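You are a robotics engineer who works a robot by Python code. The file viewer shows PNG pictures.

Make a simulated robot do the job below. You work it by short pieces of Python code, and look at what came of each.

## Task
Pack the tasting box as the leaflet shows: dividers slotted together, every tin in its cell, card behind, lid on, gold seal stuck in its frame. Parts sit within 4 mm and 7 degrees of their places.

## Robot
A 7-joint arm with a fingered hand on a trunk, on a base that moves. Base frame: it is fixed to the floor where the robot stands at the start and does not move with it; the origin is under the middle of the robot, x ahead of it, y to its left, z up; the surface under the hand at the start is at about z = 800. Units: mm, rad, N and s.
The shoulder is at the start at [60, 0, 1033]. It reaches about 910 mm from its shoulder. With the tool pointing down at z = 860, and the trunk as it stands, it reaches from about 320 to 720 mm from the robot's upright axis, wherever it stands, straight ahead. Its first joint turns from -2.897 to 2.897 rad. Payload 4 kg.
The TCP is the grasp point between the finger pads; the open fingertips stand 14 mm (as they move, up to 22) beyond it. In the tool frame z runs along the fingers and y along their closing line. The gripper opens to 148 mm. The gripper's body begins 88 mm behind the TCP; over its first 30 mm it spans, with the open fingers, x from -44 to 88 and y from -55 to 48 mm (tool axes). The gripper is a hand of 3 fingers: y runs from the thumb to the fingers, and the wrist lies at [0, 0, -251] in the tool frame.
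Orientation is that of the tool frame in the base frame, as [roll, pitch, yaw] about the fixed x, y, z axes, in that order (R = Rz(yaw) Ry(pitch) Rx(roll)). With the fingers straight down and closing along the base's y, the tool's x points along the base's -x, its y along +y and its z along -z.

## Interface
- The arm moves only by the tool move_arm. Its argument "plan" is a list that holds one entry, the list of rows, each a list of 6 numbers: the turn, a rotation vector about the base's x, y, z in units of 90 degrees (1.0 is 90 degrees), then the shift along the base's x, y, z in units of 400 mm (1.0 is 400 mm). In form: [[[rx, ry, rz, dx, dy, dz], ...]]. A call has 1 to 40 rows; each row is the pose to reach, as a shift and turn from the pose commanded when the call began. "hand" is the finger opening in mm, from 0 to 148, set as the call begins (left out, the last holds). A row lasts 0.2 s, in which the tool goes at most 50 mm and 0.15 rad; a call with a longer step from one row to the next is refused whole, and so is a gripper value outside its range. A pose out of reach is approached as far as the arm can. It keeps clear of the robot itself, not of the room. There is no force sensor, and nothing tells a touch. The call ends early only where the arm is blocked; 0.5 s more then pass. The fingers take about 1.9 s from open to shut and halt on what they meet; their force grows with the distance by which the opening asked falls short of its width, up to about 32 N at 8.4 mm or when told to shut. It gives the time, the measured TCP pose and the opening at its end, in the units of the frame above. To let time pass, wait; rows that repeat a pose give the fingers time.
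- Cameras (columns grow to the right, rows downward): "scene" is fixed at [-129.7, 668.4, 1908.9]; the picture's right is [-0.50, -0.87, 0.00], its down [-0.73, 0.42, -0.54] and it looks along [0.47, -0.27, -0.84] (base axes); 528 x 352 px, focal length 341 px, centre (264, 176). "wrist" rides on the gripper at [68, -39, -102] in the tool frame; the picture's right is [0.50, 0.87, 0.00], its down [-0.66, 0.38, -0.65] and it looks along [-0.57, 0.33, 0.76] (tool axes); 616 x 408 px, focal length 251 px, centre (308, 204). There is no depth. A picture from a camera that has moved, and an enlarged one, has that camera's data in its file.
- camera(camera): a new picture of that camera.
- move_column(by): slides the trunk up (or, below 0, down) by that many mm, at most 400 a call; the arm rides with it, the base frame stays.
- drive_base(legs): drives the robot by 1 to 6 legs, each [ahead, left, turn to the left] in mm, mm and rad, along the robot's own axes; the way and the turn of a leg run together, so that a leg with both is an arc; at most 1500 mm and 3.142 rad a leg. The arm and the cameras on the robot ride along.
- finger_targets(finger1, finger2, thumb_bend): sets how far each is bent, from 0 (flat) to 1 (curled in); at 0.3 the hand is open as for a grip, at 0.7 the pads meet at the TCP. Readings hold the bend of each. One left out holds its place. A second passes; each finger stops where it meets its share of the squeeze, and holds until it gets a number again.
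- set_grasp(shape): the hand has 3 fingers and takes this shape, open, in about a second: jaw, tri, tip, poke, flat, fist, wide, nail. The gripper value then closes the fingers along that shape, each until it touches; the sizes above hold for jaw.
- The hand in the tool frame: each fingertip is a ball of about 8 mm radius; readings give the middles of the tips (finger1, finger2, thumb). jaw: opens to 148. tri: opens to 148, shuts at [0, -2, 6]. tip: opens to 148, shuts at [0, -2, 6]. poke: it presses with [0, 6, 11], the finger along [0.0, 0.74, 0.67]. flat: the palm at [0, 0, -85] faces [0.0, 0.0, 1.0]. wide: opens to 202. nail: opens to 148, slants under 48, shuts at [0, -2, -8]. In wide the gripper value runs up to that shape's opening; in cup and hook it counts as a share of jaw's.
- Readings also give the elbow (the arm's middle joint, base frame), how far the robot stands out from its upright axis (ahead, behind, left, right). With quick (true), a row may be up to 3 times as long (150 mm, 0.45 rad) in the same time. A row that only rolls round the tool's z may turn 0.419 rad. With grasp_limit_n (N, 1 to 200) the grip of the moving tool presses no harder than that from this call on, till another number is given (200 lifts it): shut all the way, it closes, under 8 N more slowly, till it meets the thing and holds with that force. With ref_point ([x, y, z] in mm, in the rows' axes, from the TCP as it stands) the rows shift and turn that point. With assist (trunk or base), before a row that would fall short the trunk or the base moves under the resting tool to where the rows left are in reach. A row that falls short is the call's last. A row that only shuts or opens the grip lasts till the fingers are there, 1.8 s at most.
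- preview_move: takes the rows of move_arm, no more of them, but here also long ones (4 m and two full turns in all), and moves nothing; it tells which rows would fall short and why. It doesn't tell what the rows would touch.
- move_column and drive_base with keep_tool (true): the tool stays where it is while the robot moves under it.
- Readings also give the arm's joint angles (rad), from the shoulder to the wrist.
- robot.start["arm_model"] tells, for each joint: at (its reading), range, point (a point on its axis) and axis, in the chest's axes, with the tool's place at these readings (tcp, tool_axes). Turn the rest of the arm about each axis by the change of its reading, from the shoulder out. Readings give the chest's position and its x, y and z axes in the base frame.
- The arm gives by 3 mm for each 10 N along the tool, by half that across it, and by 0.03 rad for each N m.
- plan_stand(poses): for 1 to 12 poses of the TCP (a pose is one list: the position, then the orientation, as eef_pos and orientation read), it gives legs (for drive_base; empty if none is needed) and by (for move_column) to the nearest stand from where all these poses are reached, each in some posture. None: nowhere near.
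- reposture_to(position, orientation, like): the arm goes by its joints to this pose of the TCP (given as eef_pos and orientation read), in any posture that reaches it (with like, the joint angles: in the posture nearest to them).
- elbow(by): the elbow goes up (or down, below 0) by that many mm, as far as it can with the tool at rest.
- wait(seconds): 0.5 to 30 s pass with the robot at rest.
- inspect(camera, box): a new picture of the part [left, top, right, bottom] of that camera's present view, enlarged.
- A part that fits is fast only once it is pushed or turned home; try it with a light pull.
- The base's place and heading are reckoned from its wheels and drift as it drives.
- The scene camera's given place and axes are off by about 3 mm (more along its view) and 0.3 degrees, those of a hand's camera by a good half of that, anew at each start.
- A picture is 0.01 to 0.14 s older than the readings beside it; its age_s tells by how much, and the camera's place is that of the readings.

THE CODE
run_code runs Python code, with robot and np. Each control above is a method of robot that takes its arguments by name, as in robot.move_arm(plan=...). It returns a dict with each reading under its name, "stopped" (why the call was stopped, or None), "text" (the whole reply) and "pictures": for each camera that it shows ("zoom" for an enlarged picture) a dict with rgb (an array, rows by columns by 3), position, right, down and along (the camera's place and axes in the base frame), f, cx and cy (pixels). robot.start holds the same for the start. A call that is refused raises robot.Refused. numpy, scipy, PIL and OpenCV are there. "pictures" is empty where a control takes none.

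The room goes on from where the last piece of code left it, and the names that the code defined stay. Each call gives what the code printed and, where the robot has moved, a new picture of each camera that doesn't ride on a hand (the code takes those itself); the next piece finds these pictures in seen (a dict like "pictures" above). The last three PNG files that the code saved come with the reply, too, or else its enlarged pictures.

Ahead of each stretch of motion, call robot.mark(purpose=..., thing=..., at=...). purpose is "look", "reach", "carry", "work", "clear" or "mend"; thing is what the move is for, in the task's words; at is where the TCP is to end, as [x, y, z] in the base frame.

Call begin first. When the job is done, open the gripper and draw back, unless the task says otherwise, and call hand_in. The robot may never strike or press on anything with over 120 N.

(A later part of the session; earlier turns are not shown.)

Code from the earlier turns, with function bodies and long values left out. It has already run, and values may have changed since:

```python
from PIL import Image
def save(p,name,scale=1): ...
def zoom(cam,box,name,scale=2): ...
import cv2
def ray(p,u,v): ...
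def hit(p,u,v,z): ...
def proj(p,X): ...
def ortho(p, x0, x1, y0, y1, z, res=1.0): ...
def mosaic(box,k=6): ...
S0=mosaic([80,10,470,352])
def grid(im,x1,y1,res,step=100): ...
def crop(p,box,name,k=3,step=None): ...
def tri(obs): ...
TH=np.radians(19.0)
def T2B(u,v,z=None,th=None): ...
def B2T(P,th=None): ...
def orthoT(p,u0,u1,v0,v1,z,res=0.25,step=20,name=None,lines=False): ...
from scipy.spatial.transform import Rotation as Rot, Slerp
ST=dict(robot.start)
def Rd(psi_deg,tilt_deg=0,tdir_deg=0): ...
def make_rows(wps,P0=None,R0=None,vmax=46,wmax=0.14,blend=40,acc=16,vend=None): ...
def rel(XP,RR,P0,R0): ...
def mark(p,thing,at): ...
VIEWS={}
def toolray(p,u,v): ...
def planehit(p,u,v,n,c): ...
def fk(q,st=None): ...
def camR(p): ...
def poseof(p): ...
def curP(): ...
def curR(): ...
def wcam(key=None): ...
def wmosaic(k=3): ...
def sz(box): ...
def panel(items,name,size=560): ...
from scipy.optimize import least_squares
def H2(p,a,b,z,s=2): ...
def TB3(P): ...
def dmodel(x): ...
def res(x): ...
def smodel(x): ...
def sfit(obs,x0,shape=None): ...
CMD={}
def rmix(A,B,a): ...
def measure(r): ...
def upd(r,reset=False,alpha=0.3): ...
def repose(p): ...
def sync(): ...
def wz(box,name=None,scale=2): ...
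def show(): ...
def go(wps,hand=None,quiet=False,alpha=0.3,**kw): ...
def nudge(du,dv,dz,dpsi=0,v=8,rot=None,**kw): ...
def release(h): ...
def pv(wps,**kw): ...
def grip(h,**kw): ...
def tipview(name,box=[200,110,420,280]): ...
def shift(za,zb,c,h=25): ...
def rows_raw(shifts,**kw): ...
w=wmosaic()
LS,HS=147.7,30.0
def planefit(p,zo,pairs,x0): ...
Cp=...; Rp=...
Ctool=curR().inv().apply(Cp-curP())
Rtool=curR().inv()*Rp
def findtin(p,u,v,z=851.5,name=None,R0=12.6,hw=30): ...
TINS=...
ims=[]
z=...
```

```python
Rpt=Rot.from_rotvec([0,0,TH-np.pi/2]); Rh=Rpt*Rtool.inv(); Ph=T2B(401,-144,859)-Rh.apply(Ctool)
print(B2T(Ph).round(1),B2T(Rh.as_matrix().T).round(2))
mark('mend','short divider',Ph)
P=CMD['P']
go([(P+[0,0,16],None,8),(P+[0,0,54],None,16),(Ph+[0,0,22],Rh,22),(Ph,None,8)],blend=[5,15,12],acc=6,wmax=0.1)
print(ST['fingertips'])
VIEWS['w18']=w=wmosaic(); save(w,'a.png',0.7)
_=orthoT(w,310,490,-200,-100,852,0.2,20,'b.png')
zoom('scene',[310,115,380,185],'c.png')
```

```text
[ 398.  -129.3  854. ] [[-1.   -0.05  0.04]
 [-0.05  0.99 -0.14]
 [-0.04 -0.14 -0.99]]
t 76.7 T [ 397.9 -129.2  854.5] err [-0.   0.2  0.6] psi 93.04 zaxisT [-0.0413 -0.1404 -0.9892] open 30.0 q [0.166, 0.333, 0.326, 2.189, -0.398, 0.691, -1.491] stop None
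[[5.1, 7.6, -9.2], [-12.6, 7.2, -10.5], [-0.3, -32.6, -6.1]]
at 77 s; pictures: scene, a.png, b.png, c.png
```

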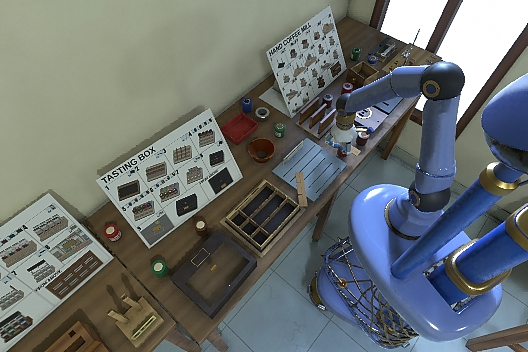

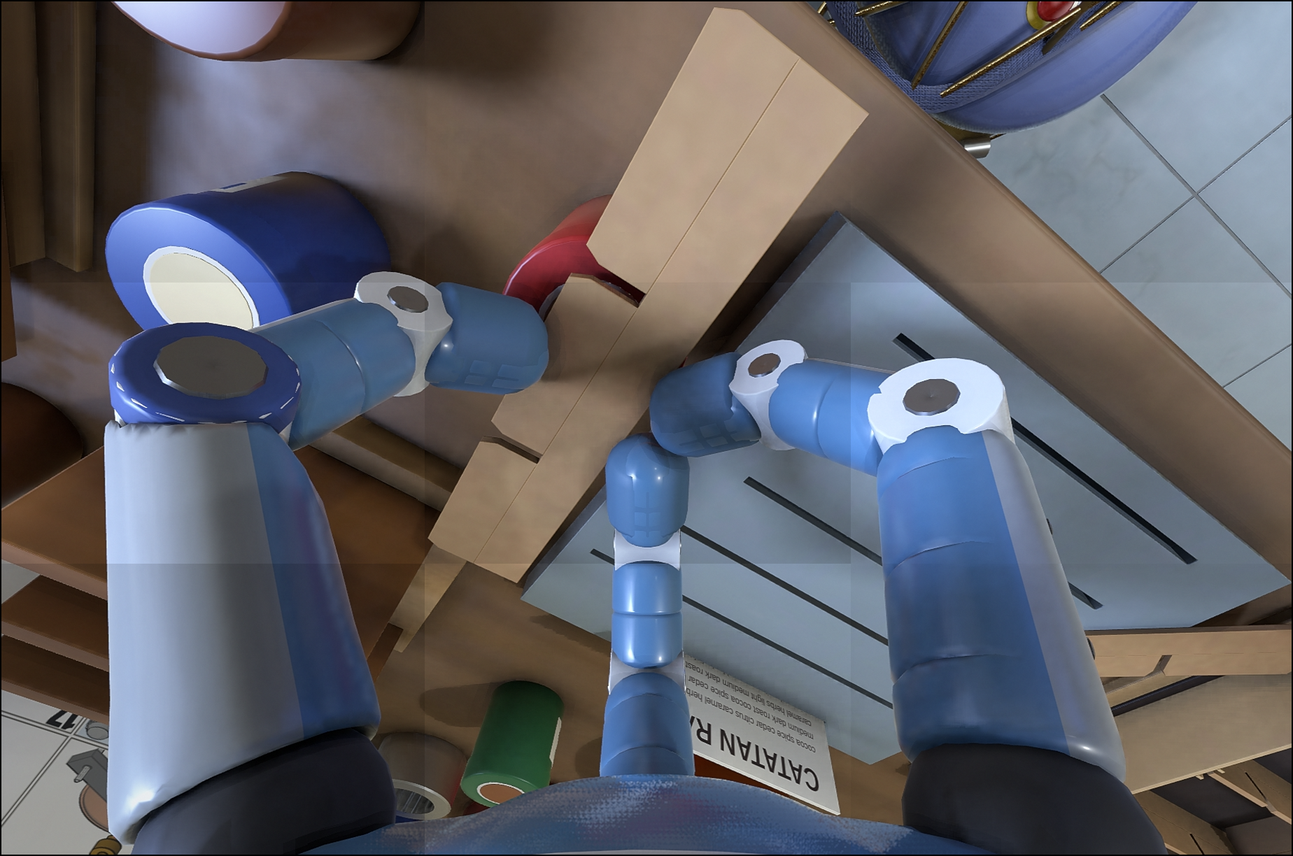

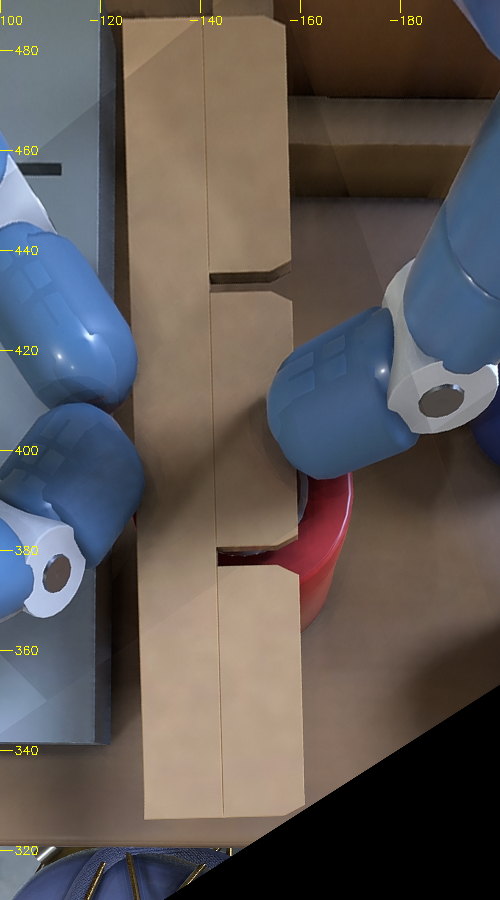

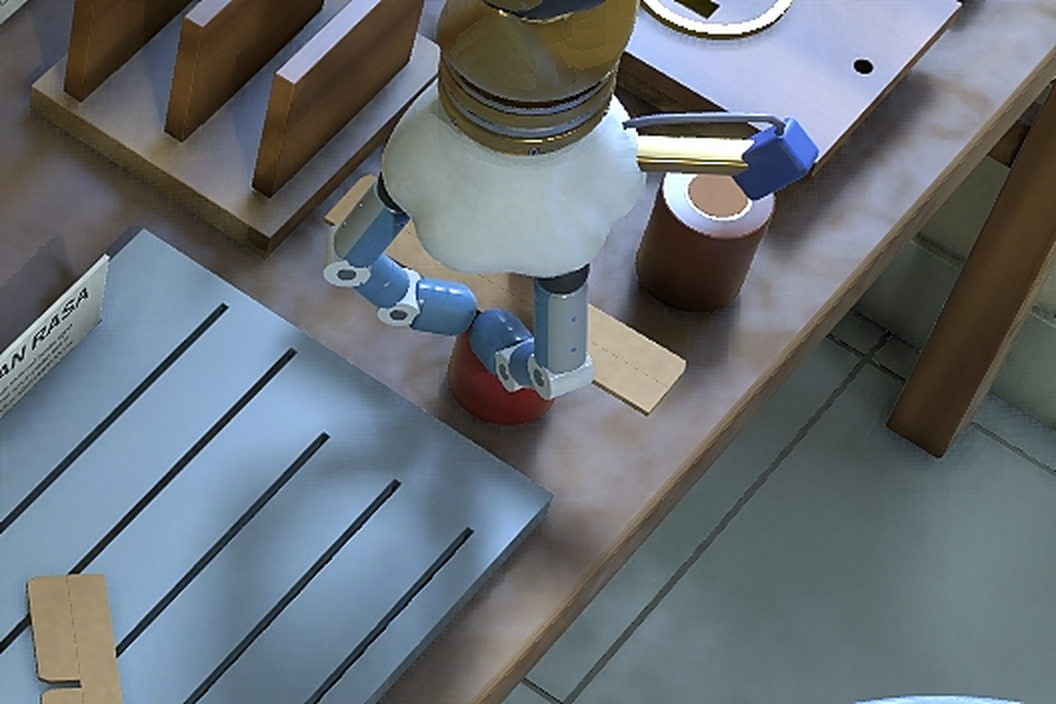

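```python
nudge(0,-0.5,-4.2,v=3,alpha=0)
release(52); r=upd(robot.wait(seconds=0.5),alpha=0); print(ST['fingertips'])
w=wmosaic(); save(w,'a.png',0.7)
_=orthoT(w,310,490,-200,-100,854.5,0.2,20,'b.png')
```

```text
t 77.4 T [ 398.2 -129.3  849.3] err [ 0.4  0.7 -1. ] psi 93.04 zaxisT [-0.0404 -0.1403 -0.9893] open 30.0 q [0.162, 0.346, 0.321, 2.192, -0.408, 0.677, -1.48] stop None
[[29.9, 16.8, -5.4], [-30.2, 16.3, -5.8], [0.3, -34.3, -6.1]]
at 79 s; pictures: scene, a.png, b.png
```

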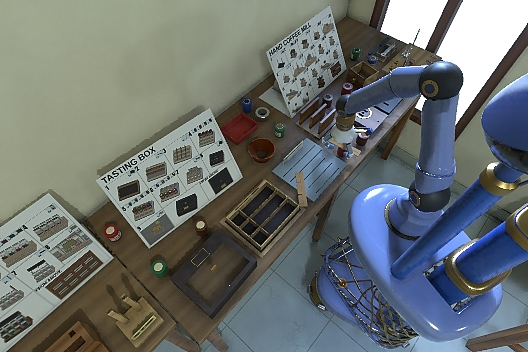

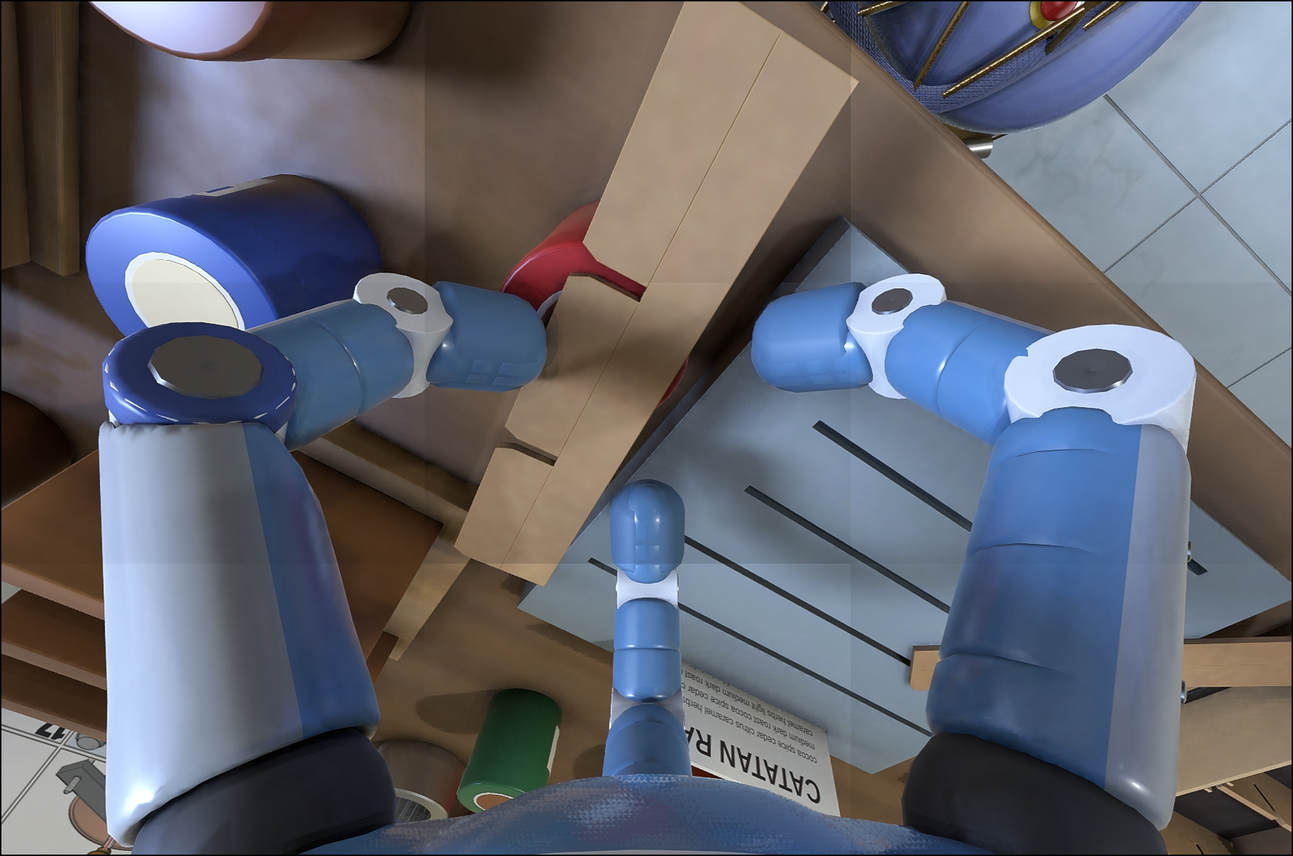

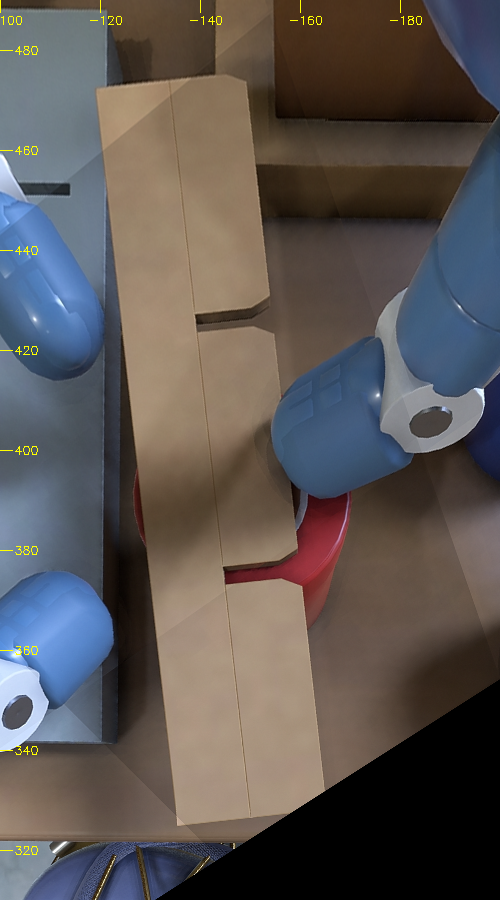

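```python
def sidepose(C,ang,p=14,off=50,depth=2,yoff=3):
    b=np.array([np.cos(np.radians(ang)),np.sin(np.radians(ang)),0]); a=np.array([b[1],-b[0],0])
    E=np.array(C)+off*b-15*a
    R=Rd(90+ang,90-p,ang-90); return TB3(E)+R.apply([0,yoff,depth]),R
Pg,Rg=sidepose([400.4,-142,853.3],6.2); print(B2T(Pg).round(1),B2T(Rg.as_matrix().T).round(2))
Ppre=Pg+Rg.apply([0,0,-32])+[0,0,-5]
mark('mend','short divider',Pg)
P=CMD['P']
go([(P+T2B(0,-2,3),None,3),(P+T2B(0,-2,14),None,8),(T2B(415,-95,915),Rd(94,25,-86))],blend=[2,8])
r=upd(robot.set_grasp(shape='jaw'),alpha=0)
pv([(Ppre+[0,0,35],Rg),(Ppre,None,10)])
go([(Ppre+T2B(0,5,40),Rg),(Ppre,None,8)],hand=24,grasp_limit_n=15,blend=12,wmax=0.11)
print(ST['fingertips'],ST['elbow'])
VIEWS['w19']=w=wmosaic(); save(w,'a.png',0.7)
_=orthoT(w,310,490,-200,-60,854.5,0.2,20,'b.png')
zoom('scene',[270,110,380,205],'c.png')
```

```text
[ 448.6 -122.9  849.9] [[-0.99 -0.11  0.  ]
 [-0.03  0.24 -0.97]
 [ 0.1  -0.96 -0.24]]
t 81.2 T [415.1 -94.7 914.6] err [ 0.1  0.4 -0.5] psi 93.87 zaxisT [ 0.0282 -0.4218 -0.9063] open 51.7 q [-0.119, 0.225, 0.332, 2.176, -0.675, 0.895, -1.058] stop None
13 rows; every row is in reach
fingertips at the last pose, as now bent (base frame): [[387.0, 33.0, 811.0], [514.0, 92.0, 811.0], [463.0, 35.0, 931.0]]
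t 86.0 T [445.8 -91.7 851.9] err [ 0.7  0.4 -1. ] psi 96.13 zaxisT [ 0.1043 -0.964  -0.2445] open 23.6 q [-0.642, 0.897, 0.143, 1.993, -1.257, 1.508, -0.213] stop None
[[16.7, 10.2, 6.0], [-16.6, 10.2, 6.2], [1.1, -19.6, 6.1]] [284.9, 173.0, 1218.8]
at 86 s; pictures: scene, a.png, b.png, c.png
```

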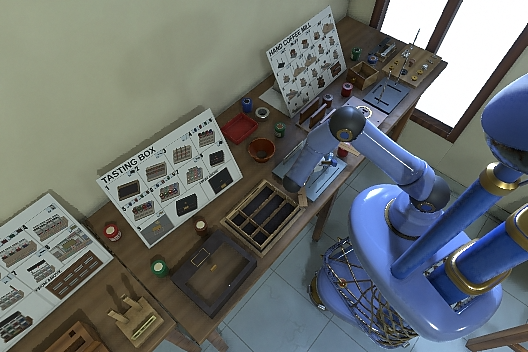

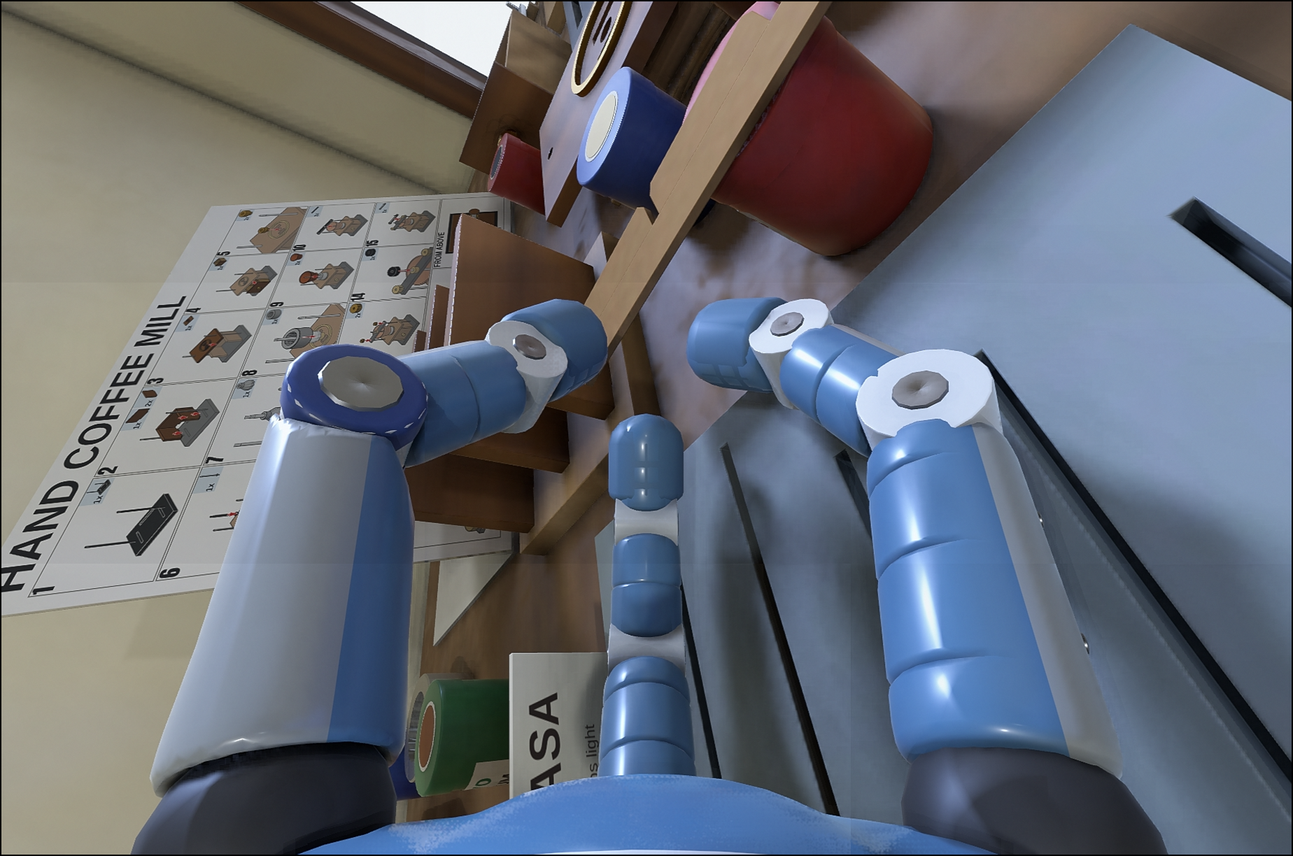

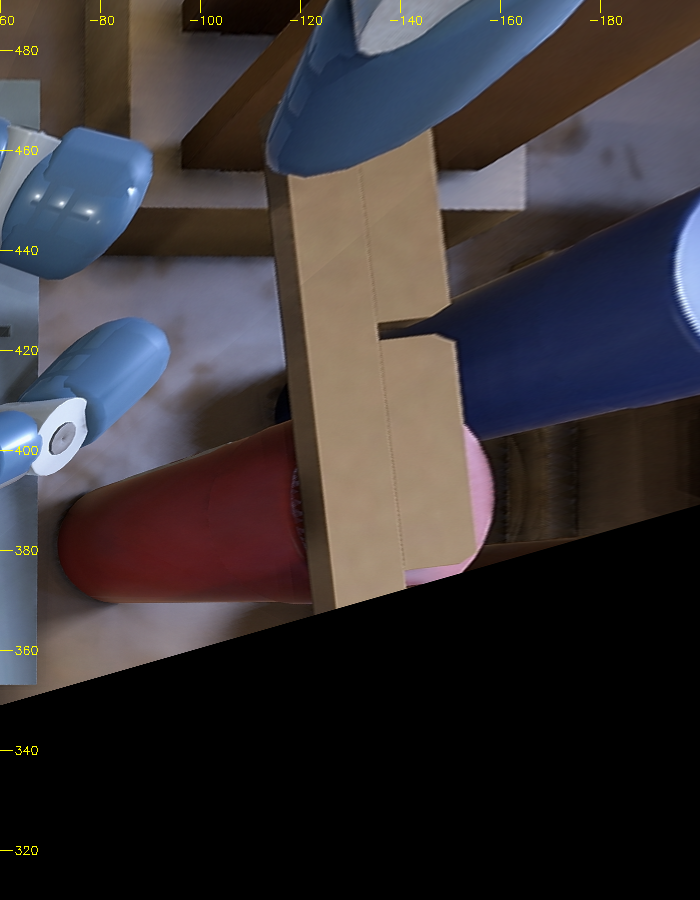

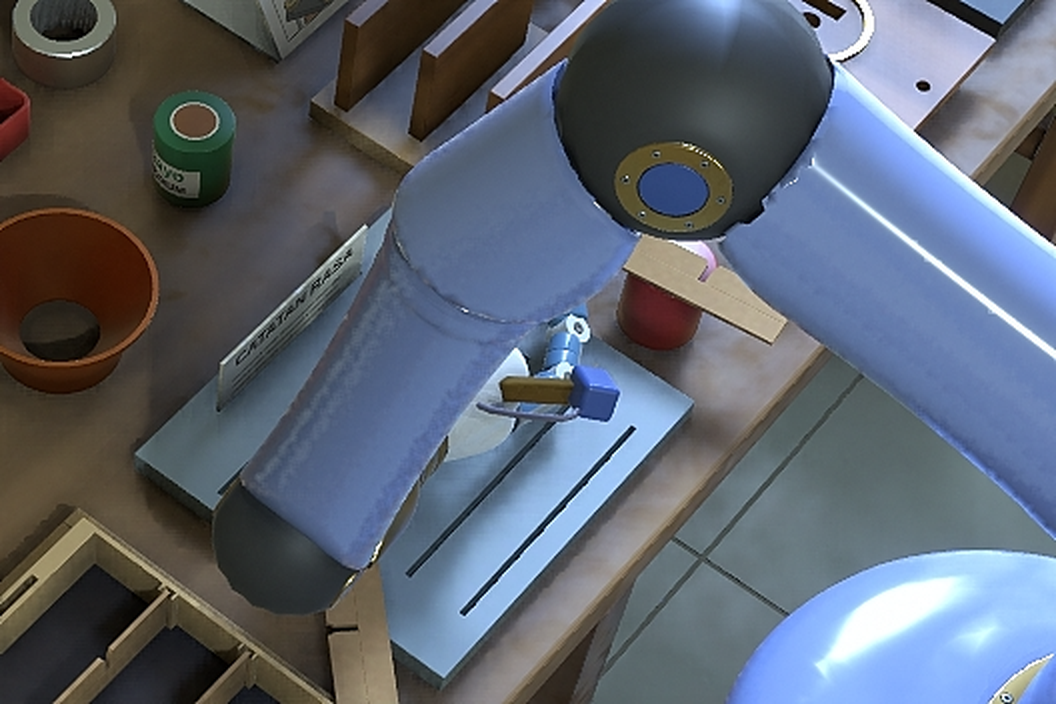

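```python
za=wz([270,0,410,175],'a.png',3)
print(za['f'],za['cx'],za['cy'])
```

```text
584.3 233.4 475.6
at 86 s; pictures: a.png
```

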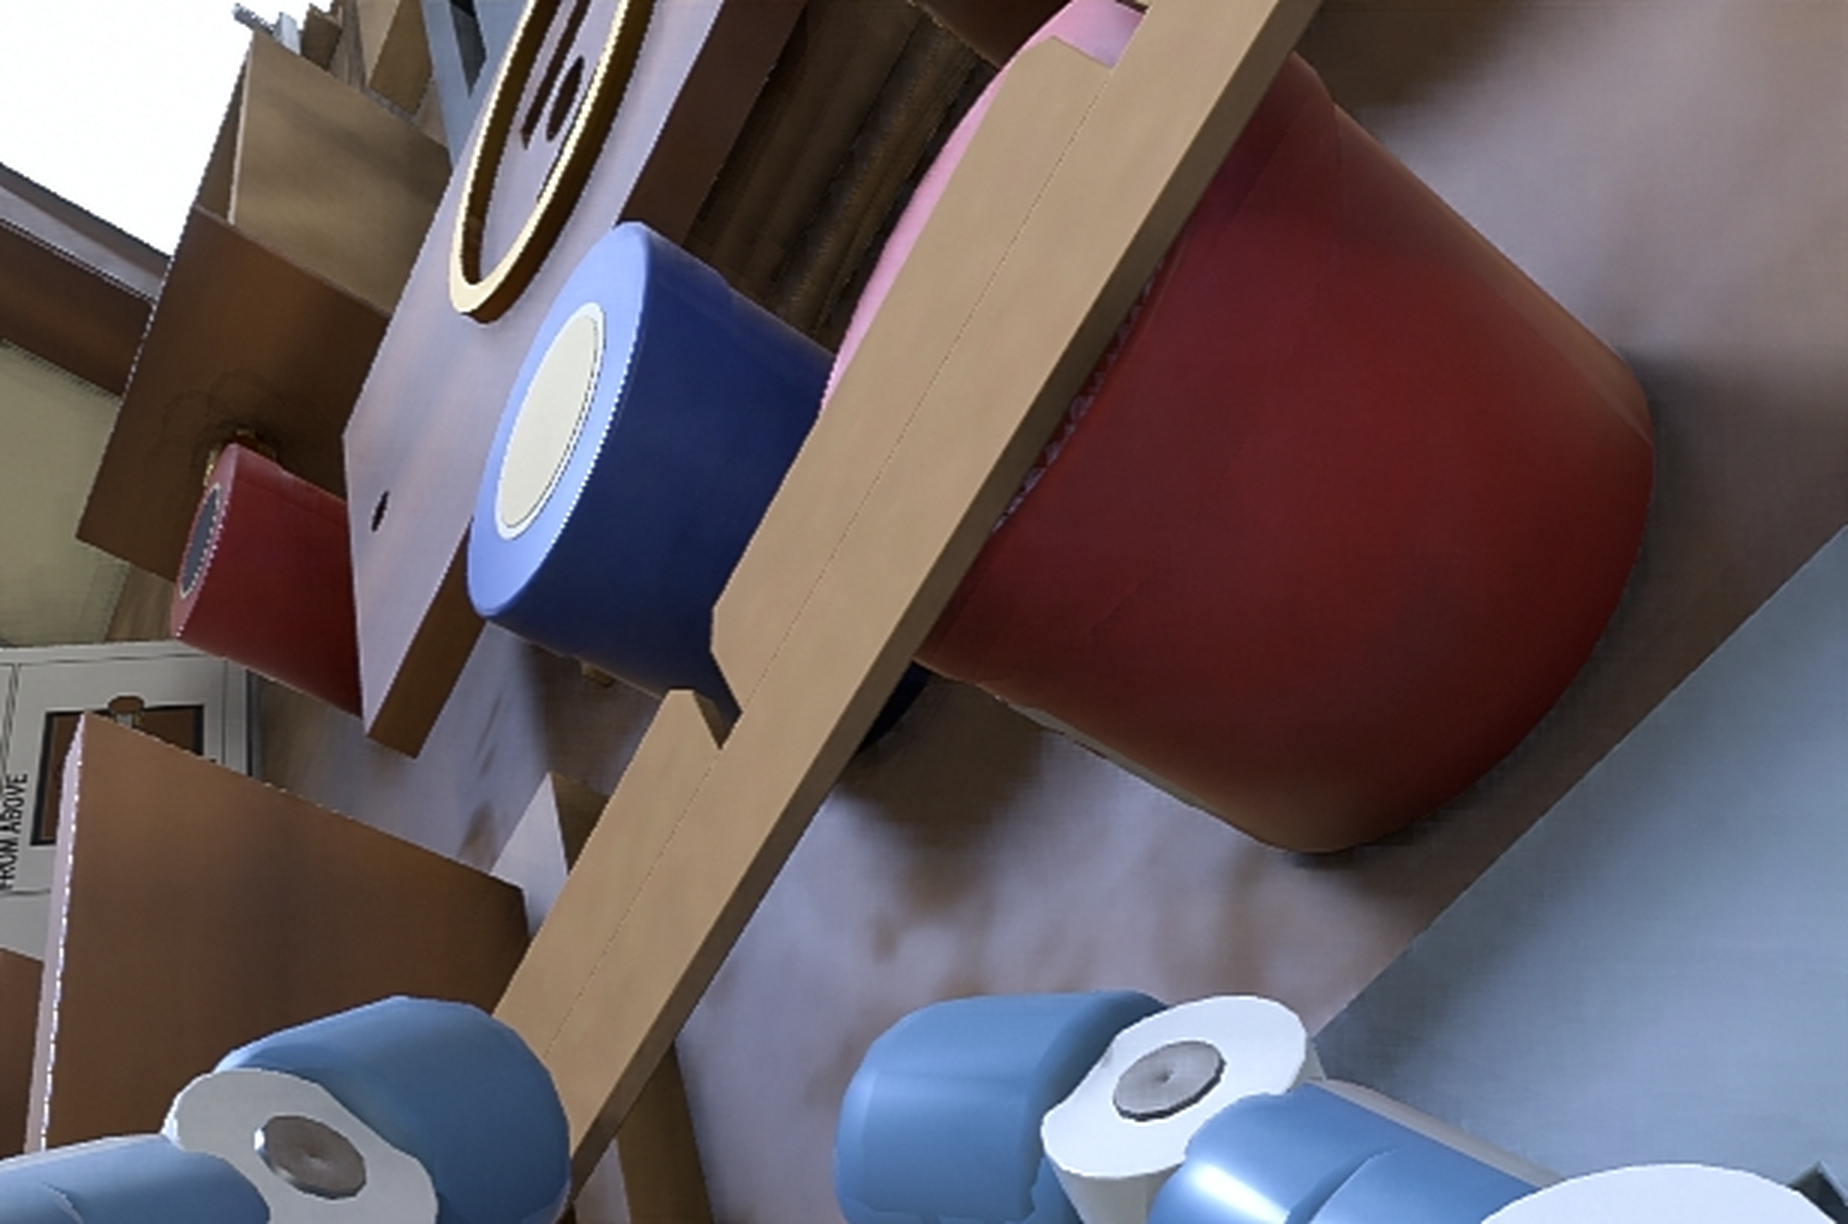

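```python
def flatfit(p,s,pts,edge,x0):
    M=np.array([[a,b,0] for _,(a,b) in pts],float); uv=np.array([q for q,_ in pts],float)/s
    def W(x,M): return TB3(Rot.from_rotvec([0,0,np.radians(x[3])-np.pi/2]).apply(M)+x[:3])
    def res(x):
        r=(proj(p,W(x,M))-uv).ravel()
        A,B=proj(p,W(x,np.array([[-15,-30,0],[-15,50,0.]]))); n=np.array([B[1]-A[1],A[0]-B[0]]); n/=np.linalg.norm(n)
        return np.r_[r,[(np.array(e)/s-A)@n for e in edge]]
    f=least_squares(res,x0); print(f.x.round(2),f.fun.round(1)); return f.x
xf=flatfit(za,3,[((740,712),(0,23.6)),((721,749),(0,27.2)),((1112,69),(0,-23.6)),((714,607),(15,21.4)),((669,690),(15,29.4)),((1019,54),(15,-21.4))],[(1277,0),(570,1170)],[400,-142,854,6])
print([H2(w,*q,854.5,0.7) for q in [(607,358)]])
```

```text
[ 399.41 -141.04  853.31    6.43] [ 1.  -0.4 -0.2  0.3  0.3 -0.9  0.5  0.3  0.2  0.7 -1.   0.6 -0.6  1.6]
[array([ 456.31, -114.58,  854.5 ])]
at 86 s; pictures: none, as the robot has not moved
```

```python
Pg,Rg=sidepose([xf[0],xf[1],xf[2]-1.25],xf[3],yoff=1.2)
print(B2T(Pg).round(1))
d=Pg-curP()
go([(CMD['P']+d*[0.3,0.3,1],Rg,6),(CMD['P']+d,None,6)],blend=3,alpha=0)
za=wz([250,0,410,230],'a.png',2)
grip(0,grasp_limit_n=5)
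r=upd(robot.wait(seconds=0.8),alpha=0); print(ST['opening'],ST['fingertips'],ST['bend'])
za=wz([250,0,410,230],'b.png',2)
```

```text
[ 447.6 -122.2  850.4]
t 87.4 T [ 447.7 -122.1  850.4] err [ 0.6  0.4 -0.7] psi 96.59 zaxisT [ 0.1022 -0.9647 -0.2428] open 23.7 q [-0.6, 0.885, 0.108, 2.028, -1.311, 1.463, -0.206] stop None
opening 3.1 tips [[6.9, 3.4, 5.7], [-6.4, 5.9, 5.6], [0.0, -9.9, 6.5]] stop None
3.1 [[6.9, 3.4, 5.7], [-6.4, 5.9, 5.6], [0.0, -9.9, 6.5]] [0.7, 0.7, 0.69]
at 90 s; pictures: scene, a.png, b.png
```

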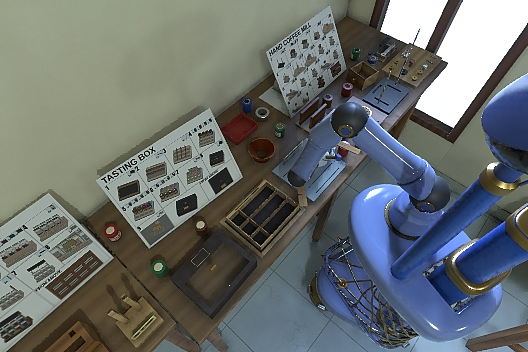

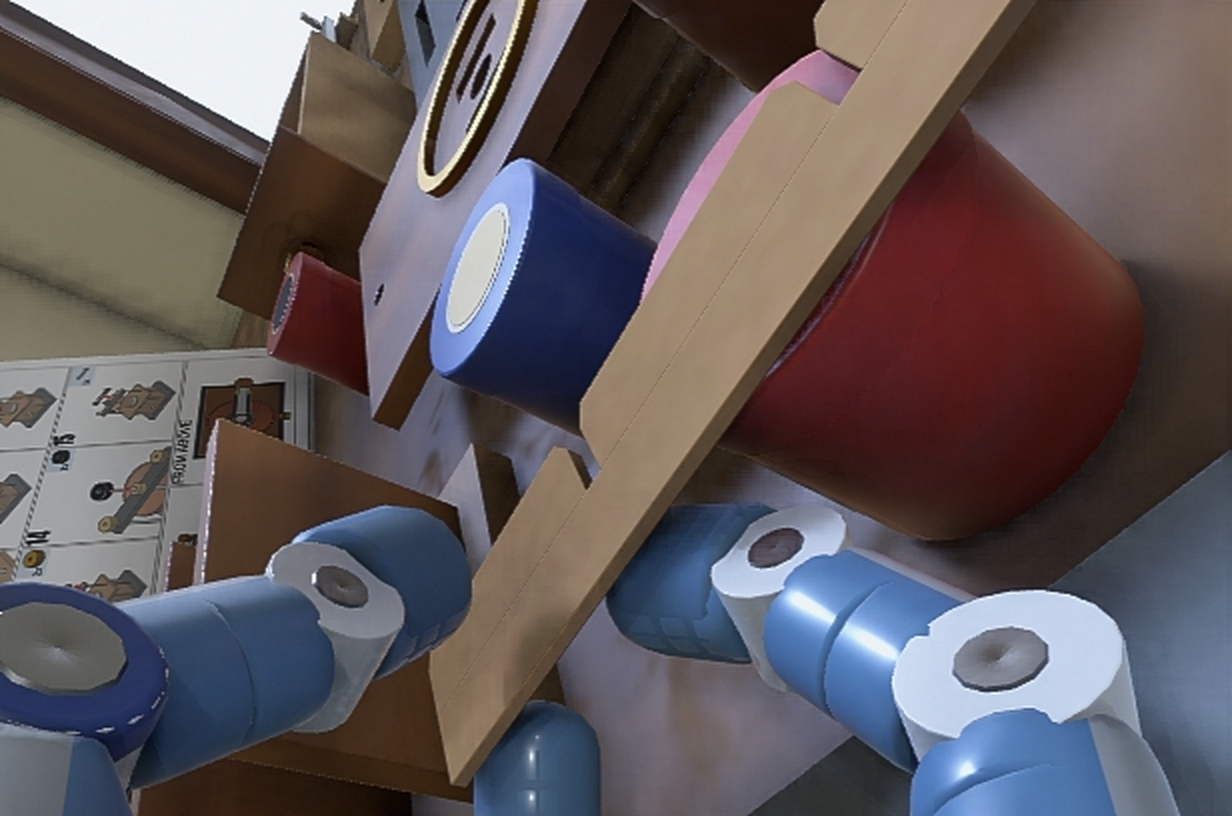

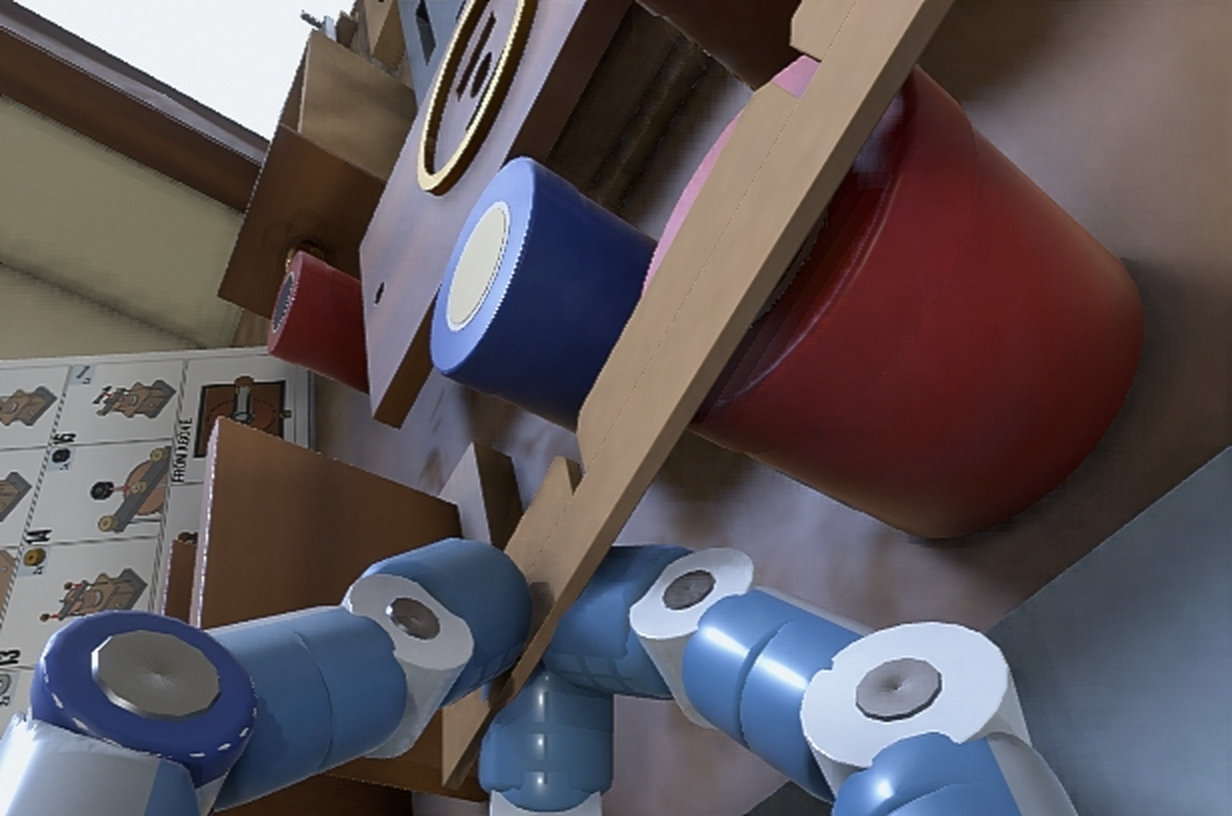

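```python
mark('mend','short divider',T2B(497,224,839))
P=CMD['P']
go([(P+T2B(0,3,14),None,5)],acc=5); print(ST['fingertips'])
za=wz([250,0,410,230],'a.png',1.5)
go([(T2B(465,-60,885),Rd(93,35,-87),14),(T2B(480,20,885),Rd(90),14)],acc=5,wmax=0.09,blend=40); print(ST['fingertips'])
VIEWS['w20']=w=wmosaic(); save(w,'b.png',0.7)
zoom('scene',[270,120,360,205],'c.png')
```

```text
t 91.0 T [ 446.7 -118.7  864.3] err [-0.7  0.9 -0.7] psi 96.41 zaxisT [ 0.1038 -0.9636 -0.2462] open 3.2 q [-0.604, 0.845, 0.115, 2.042, -1.299, 1.471, -0.23] stop None
[[6.9, 3.4, 5.7], [-6.4, 5.9, 5.6], [0.0, -9.9, 6.5]]
t 95.9 T [481.2  20.1 885.5] err [1.5 0.2 0.6] psi 90.21 zaxisT [ 0.0023 -0.0037 -1.    ] open 2.3 q [0.044, 0.461, 0.581, 1.916, -0.333, 0.86, -1.194] stop None
[[6.9, 3.4, 5.7], [-6.4, 5.9, 5.6], [0.0, -9.9, 6.5]]
at 96 s; pictures: scene, a.png, b.png, c.png
```

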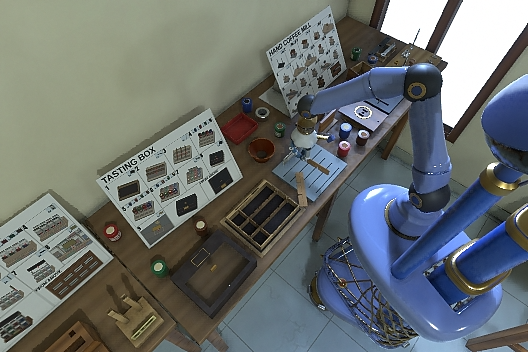

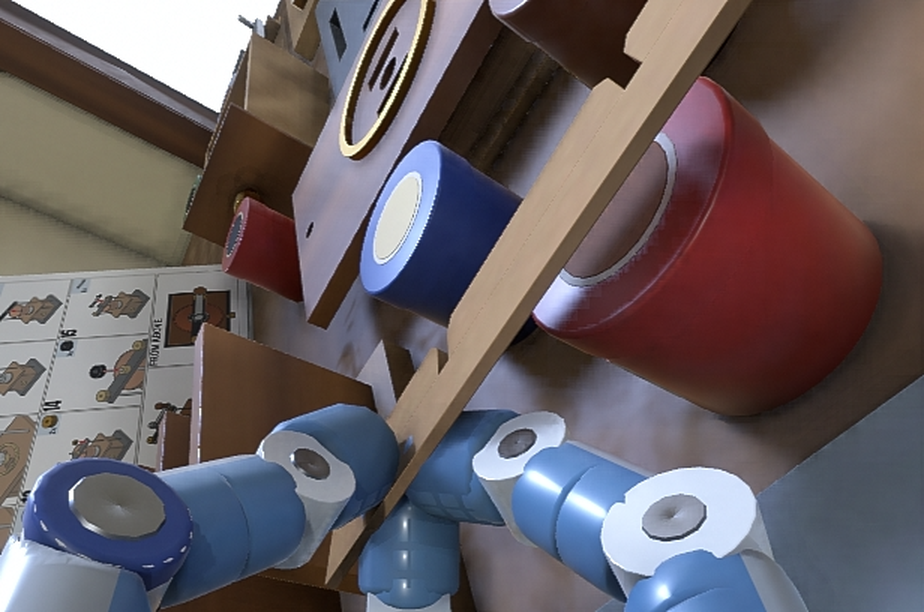

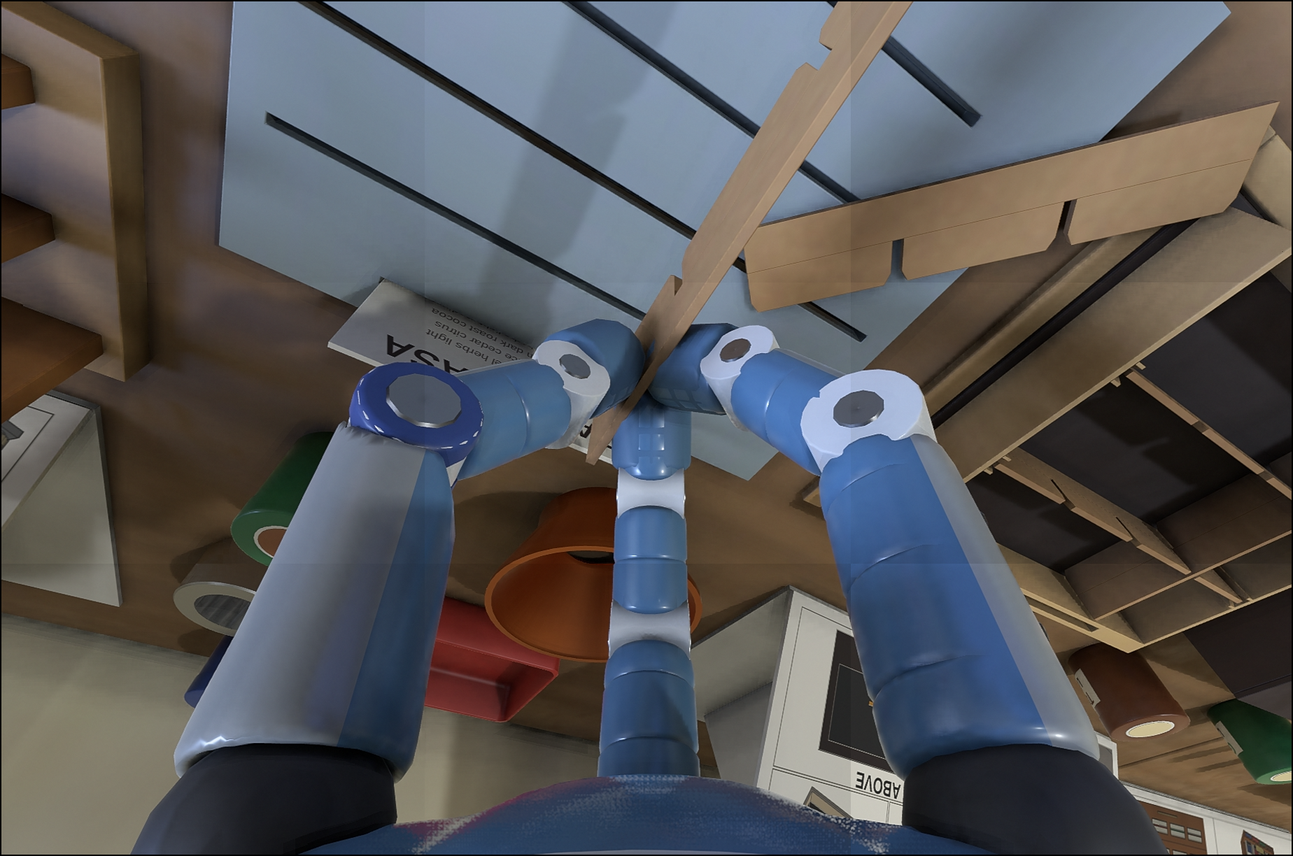

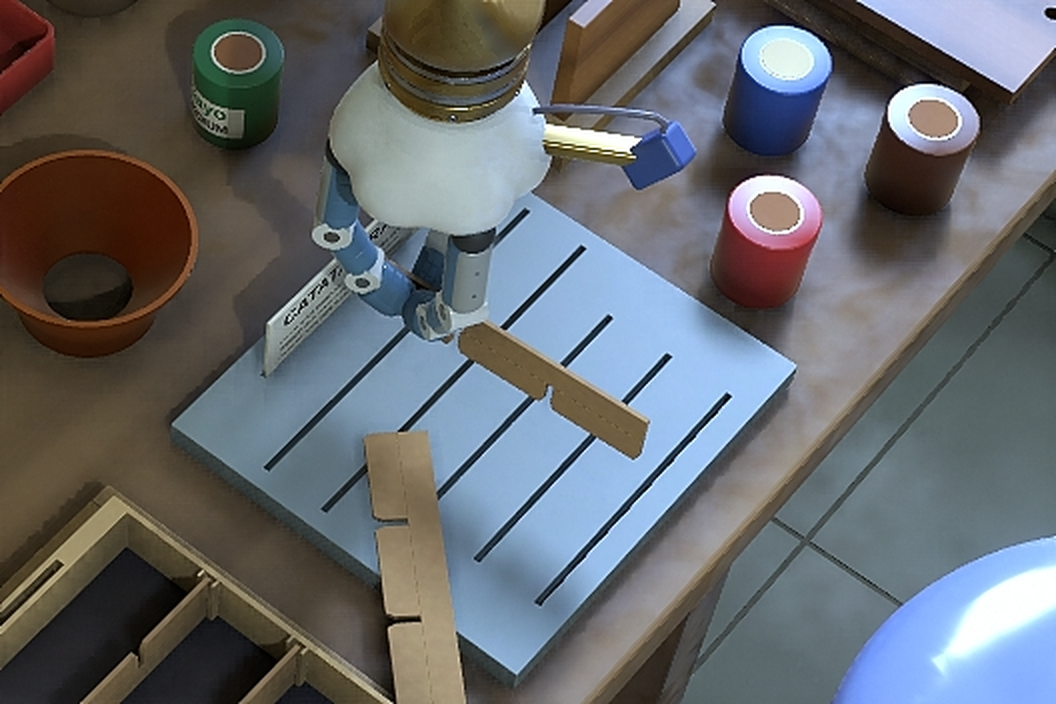

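```python
za=wz([305,0,455,150],'a.png',2.5)
zb=wz([255,165,345,235],'b.png',2)
zs=zoom('scene',[300,148,340,178],'c.png')
```

```text
at 96 s; pictures: a.png, b.png, c.png
```

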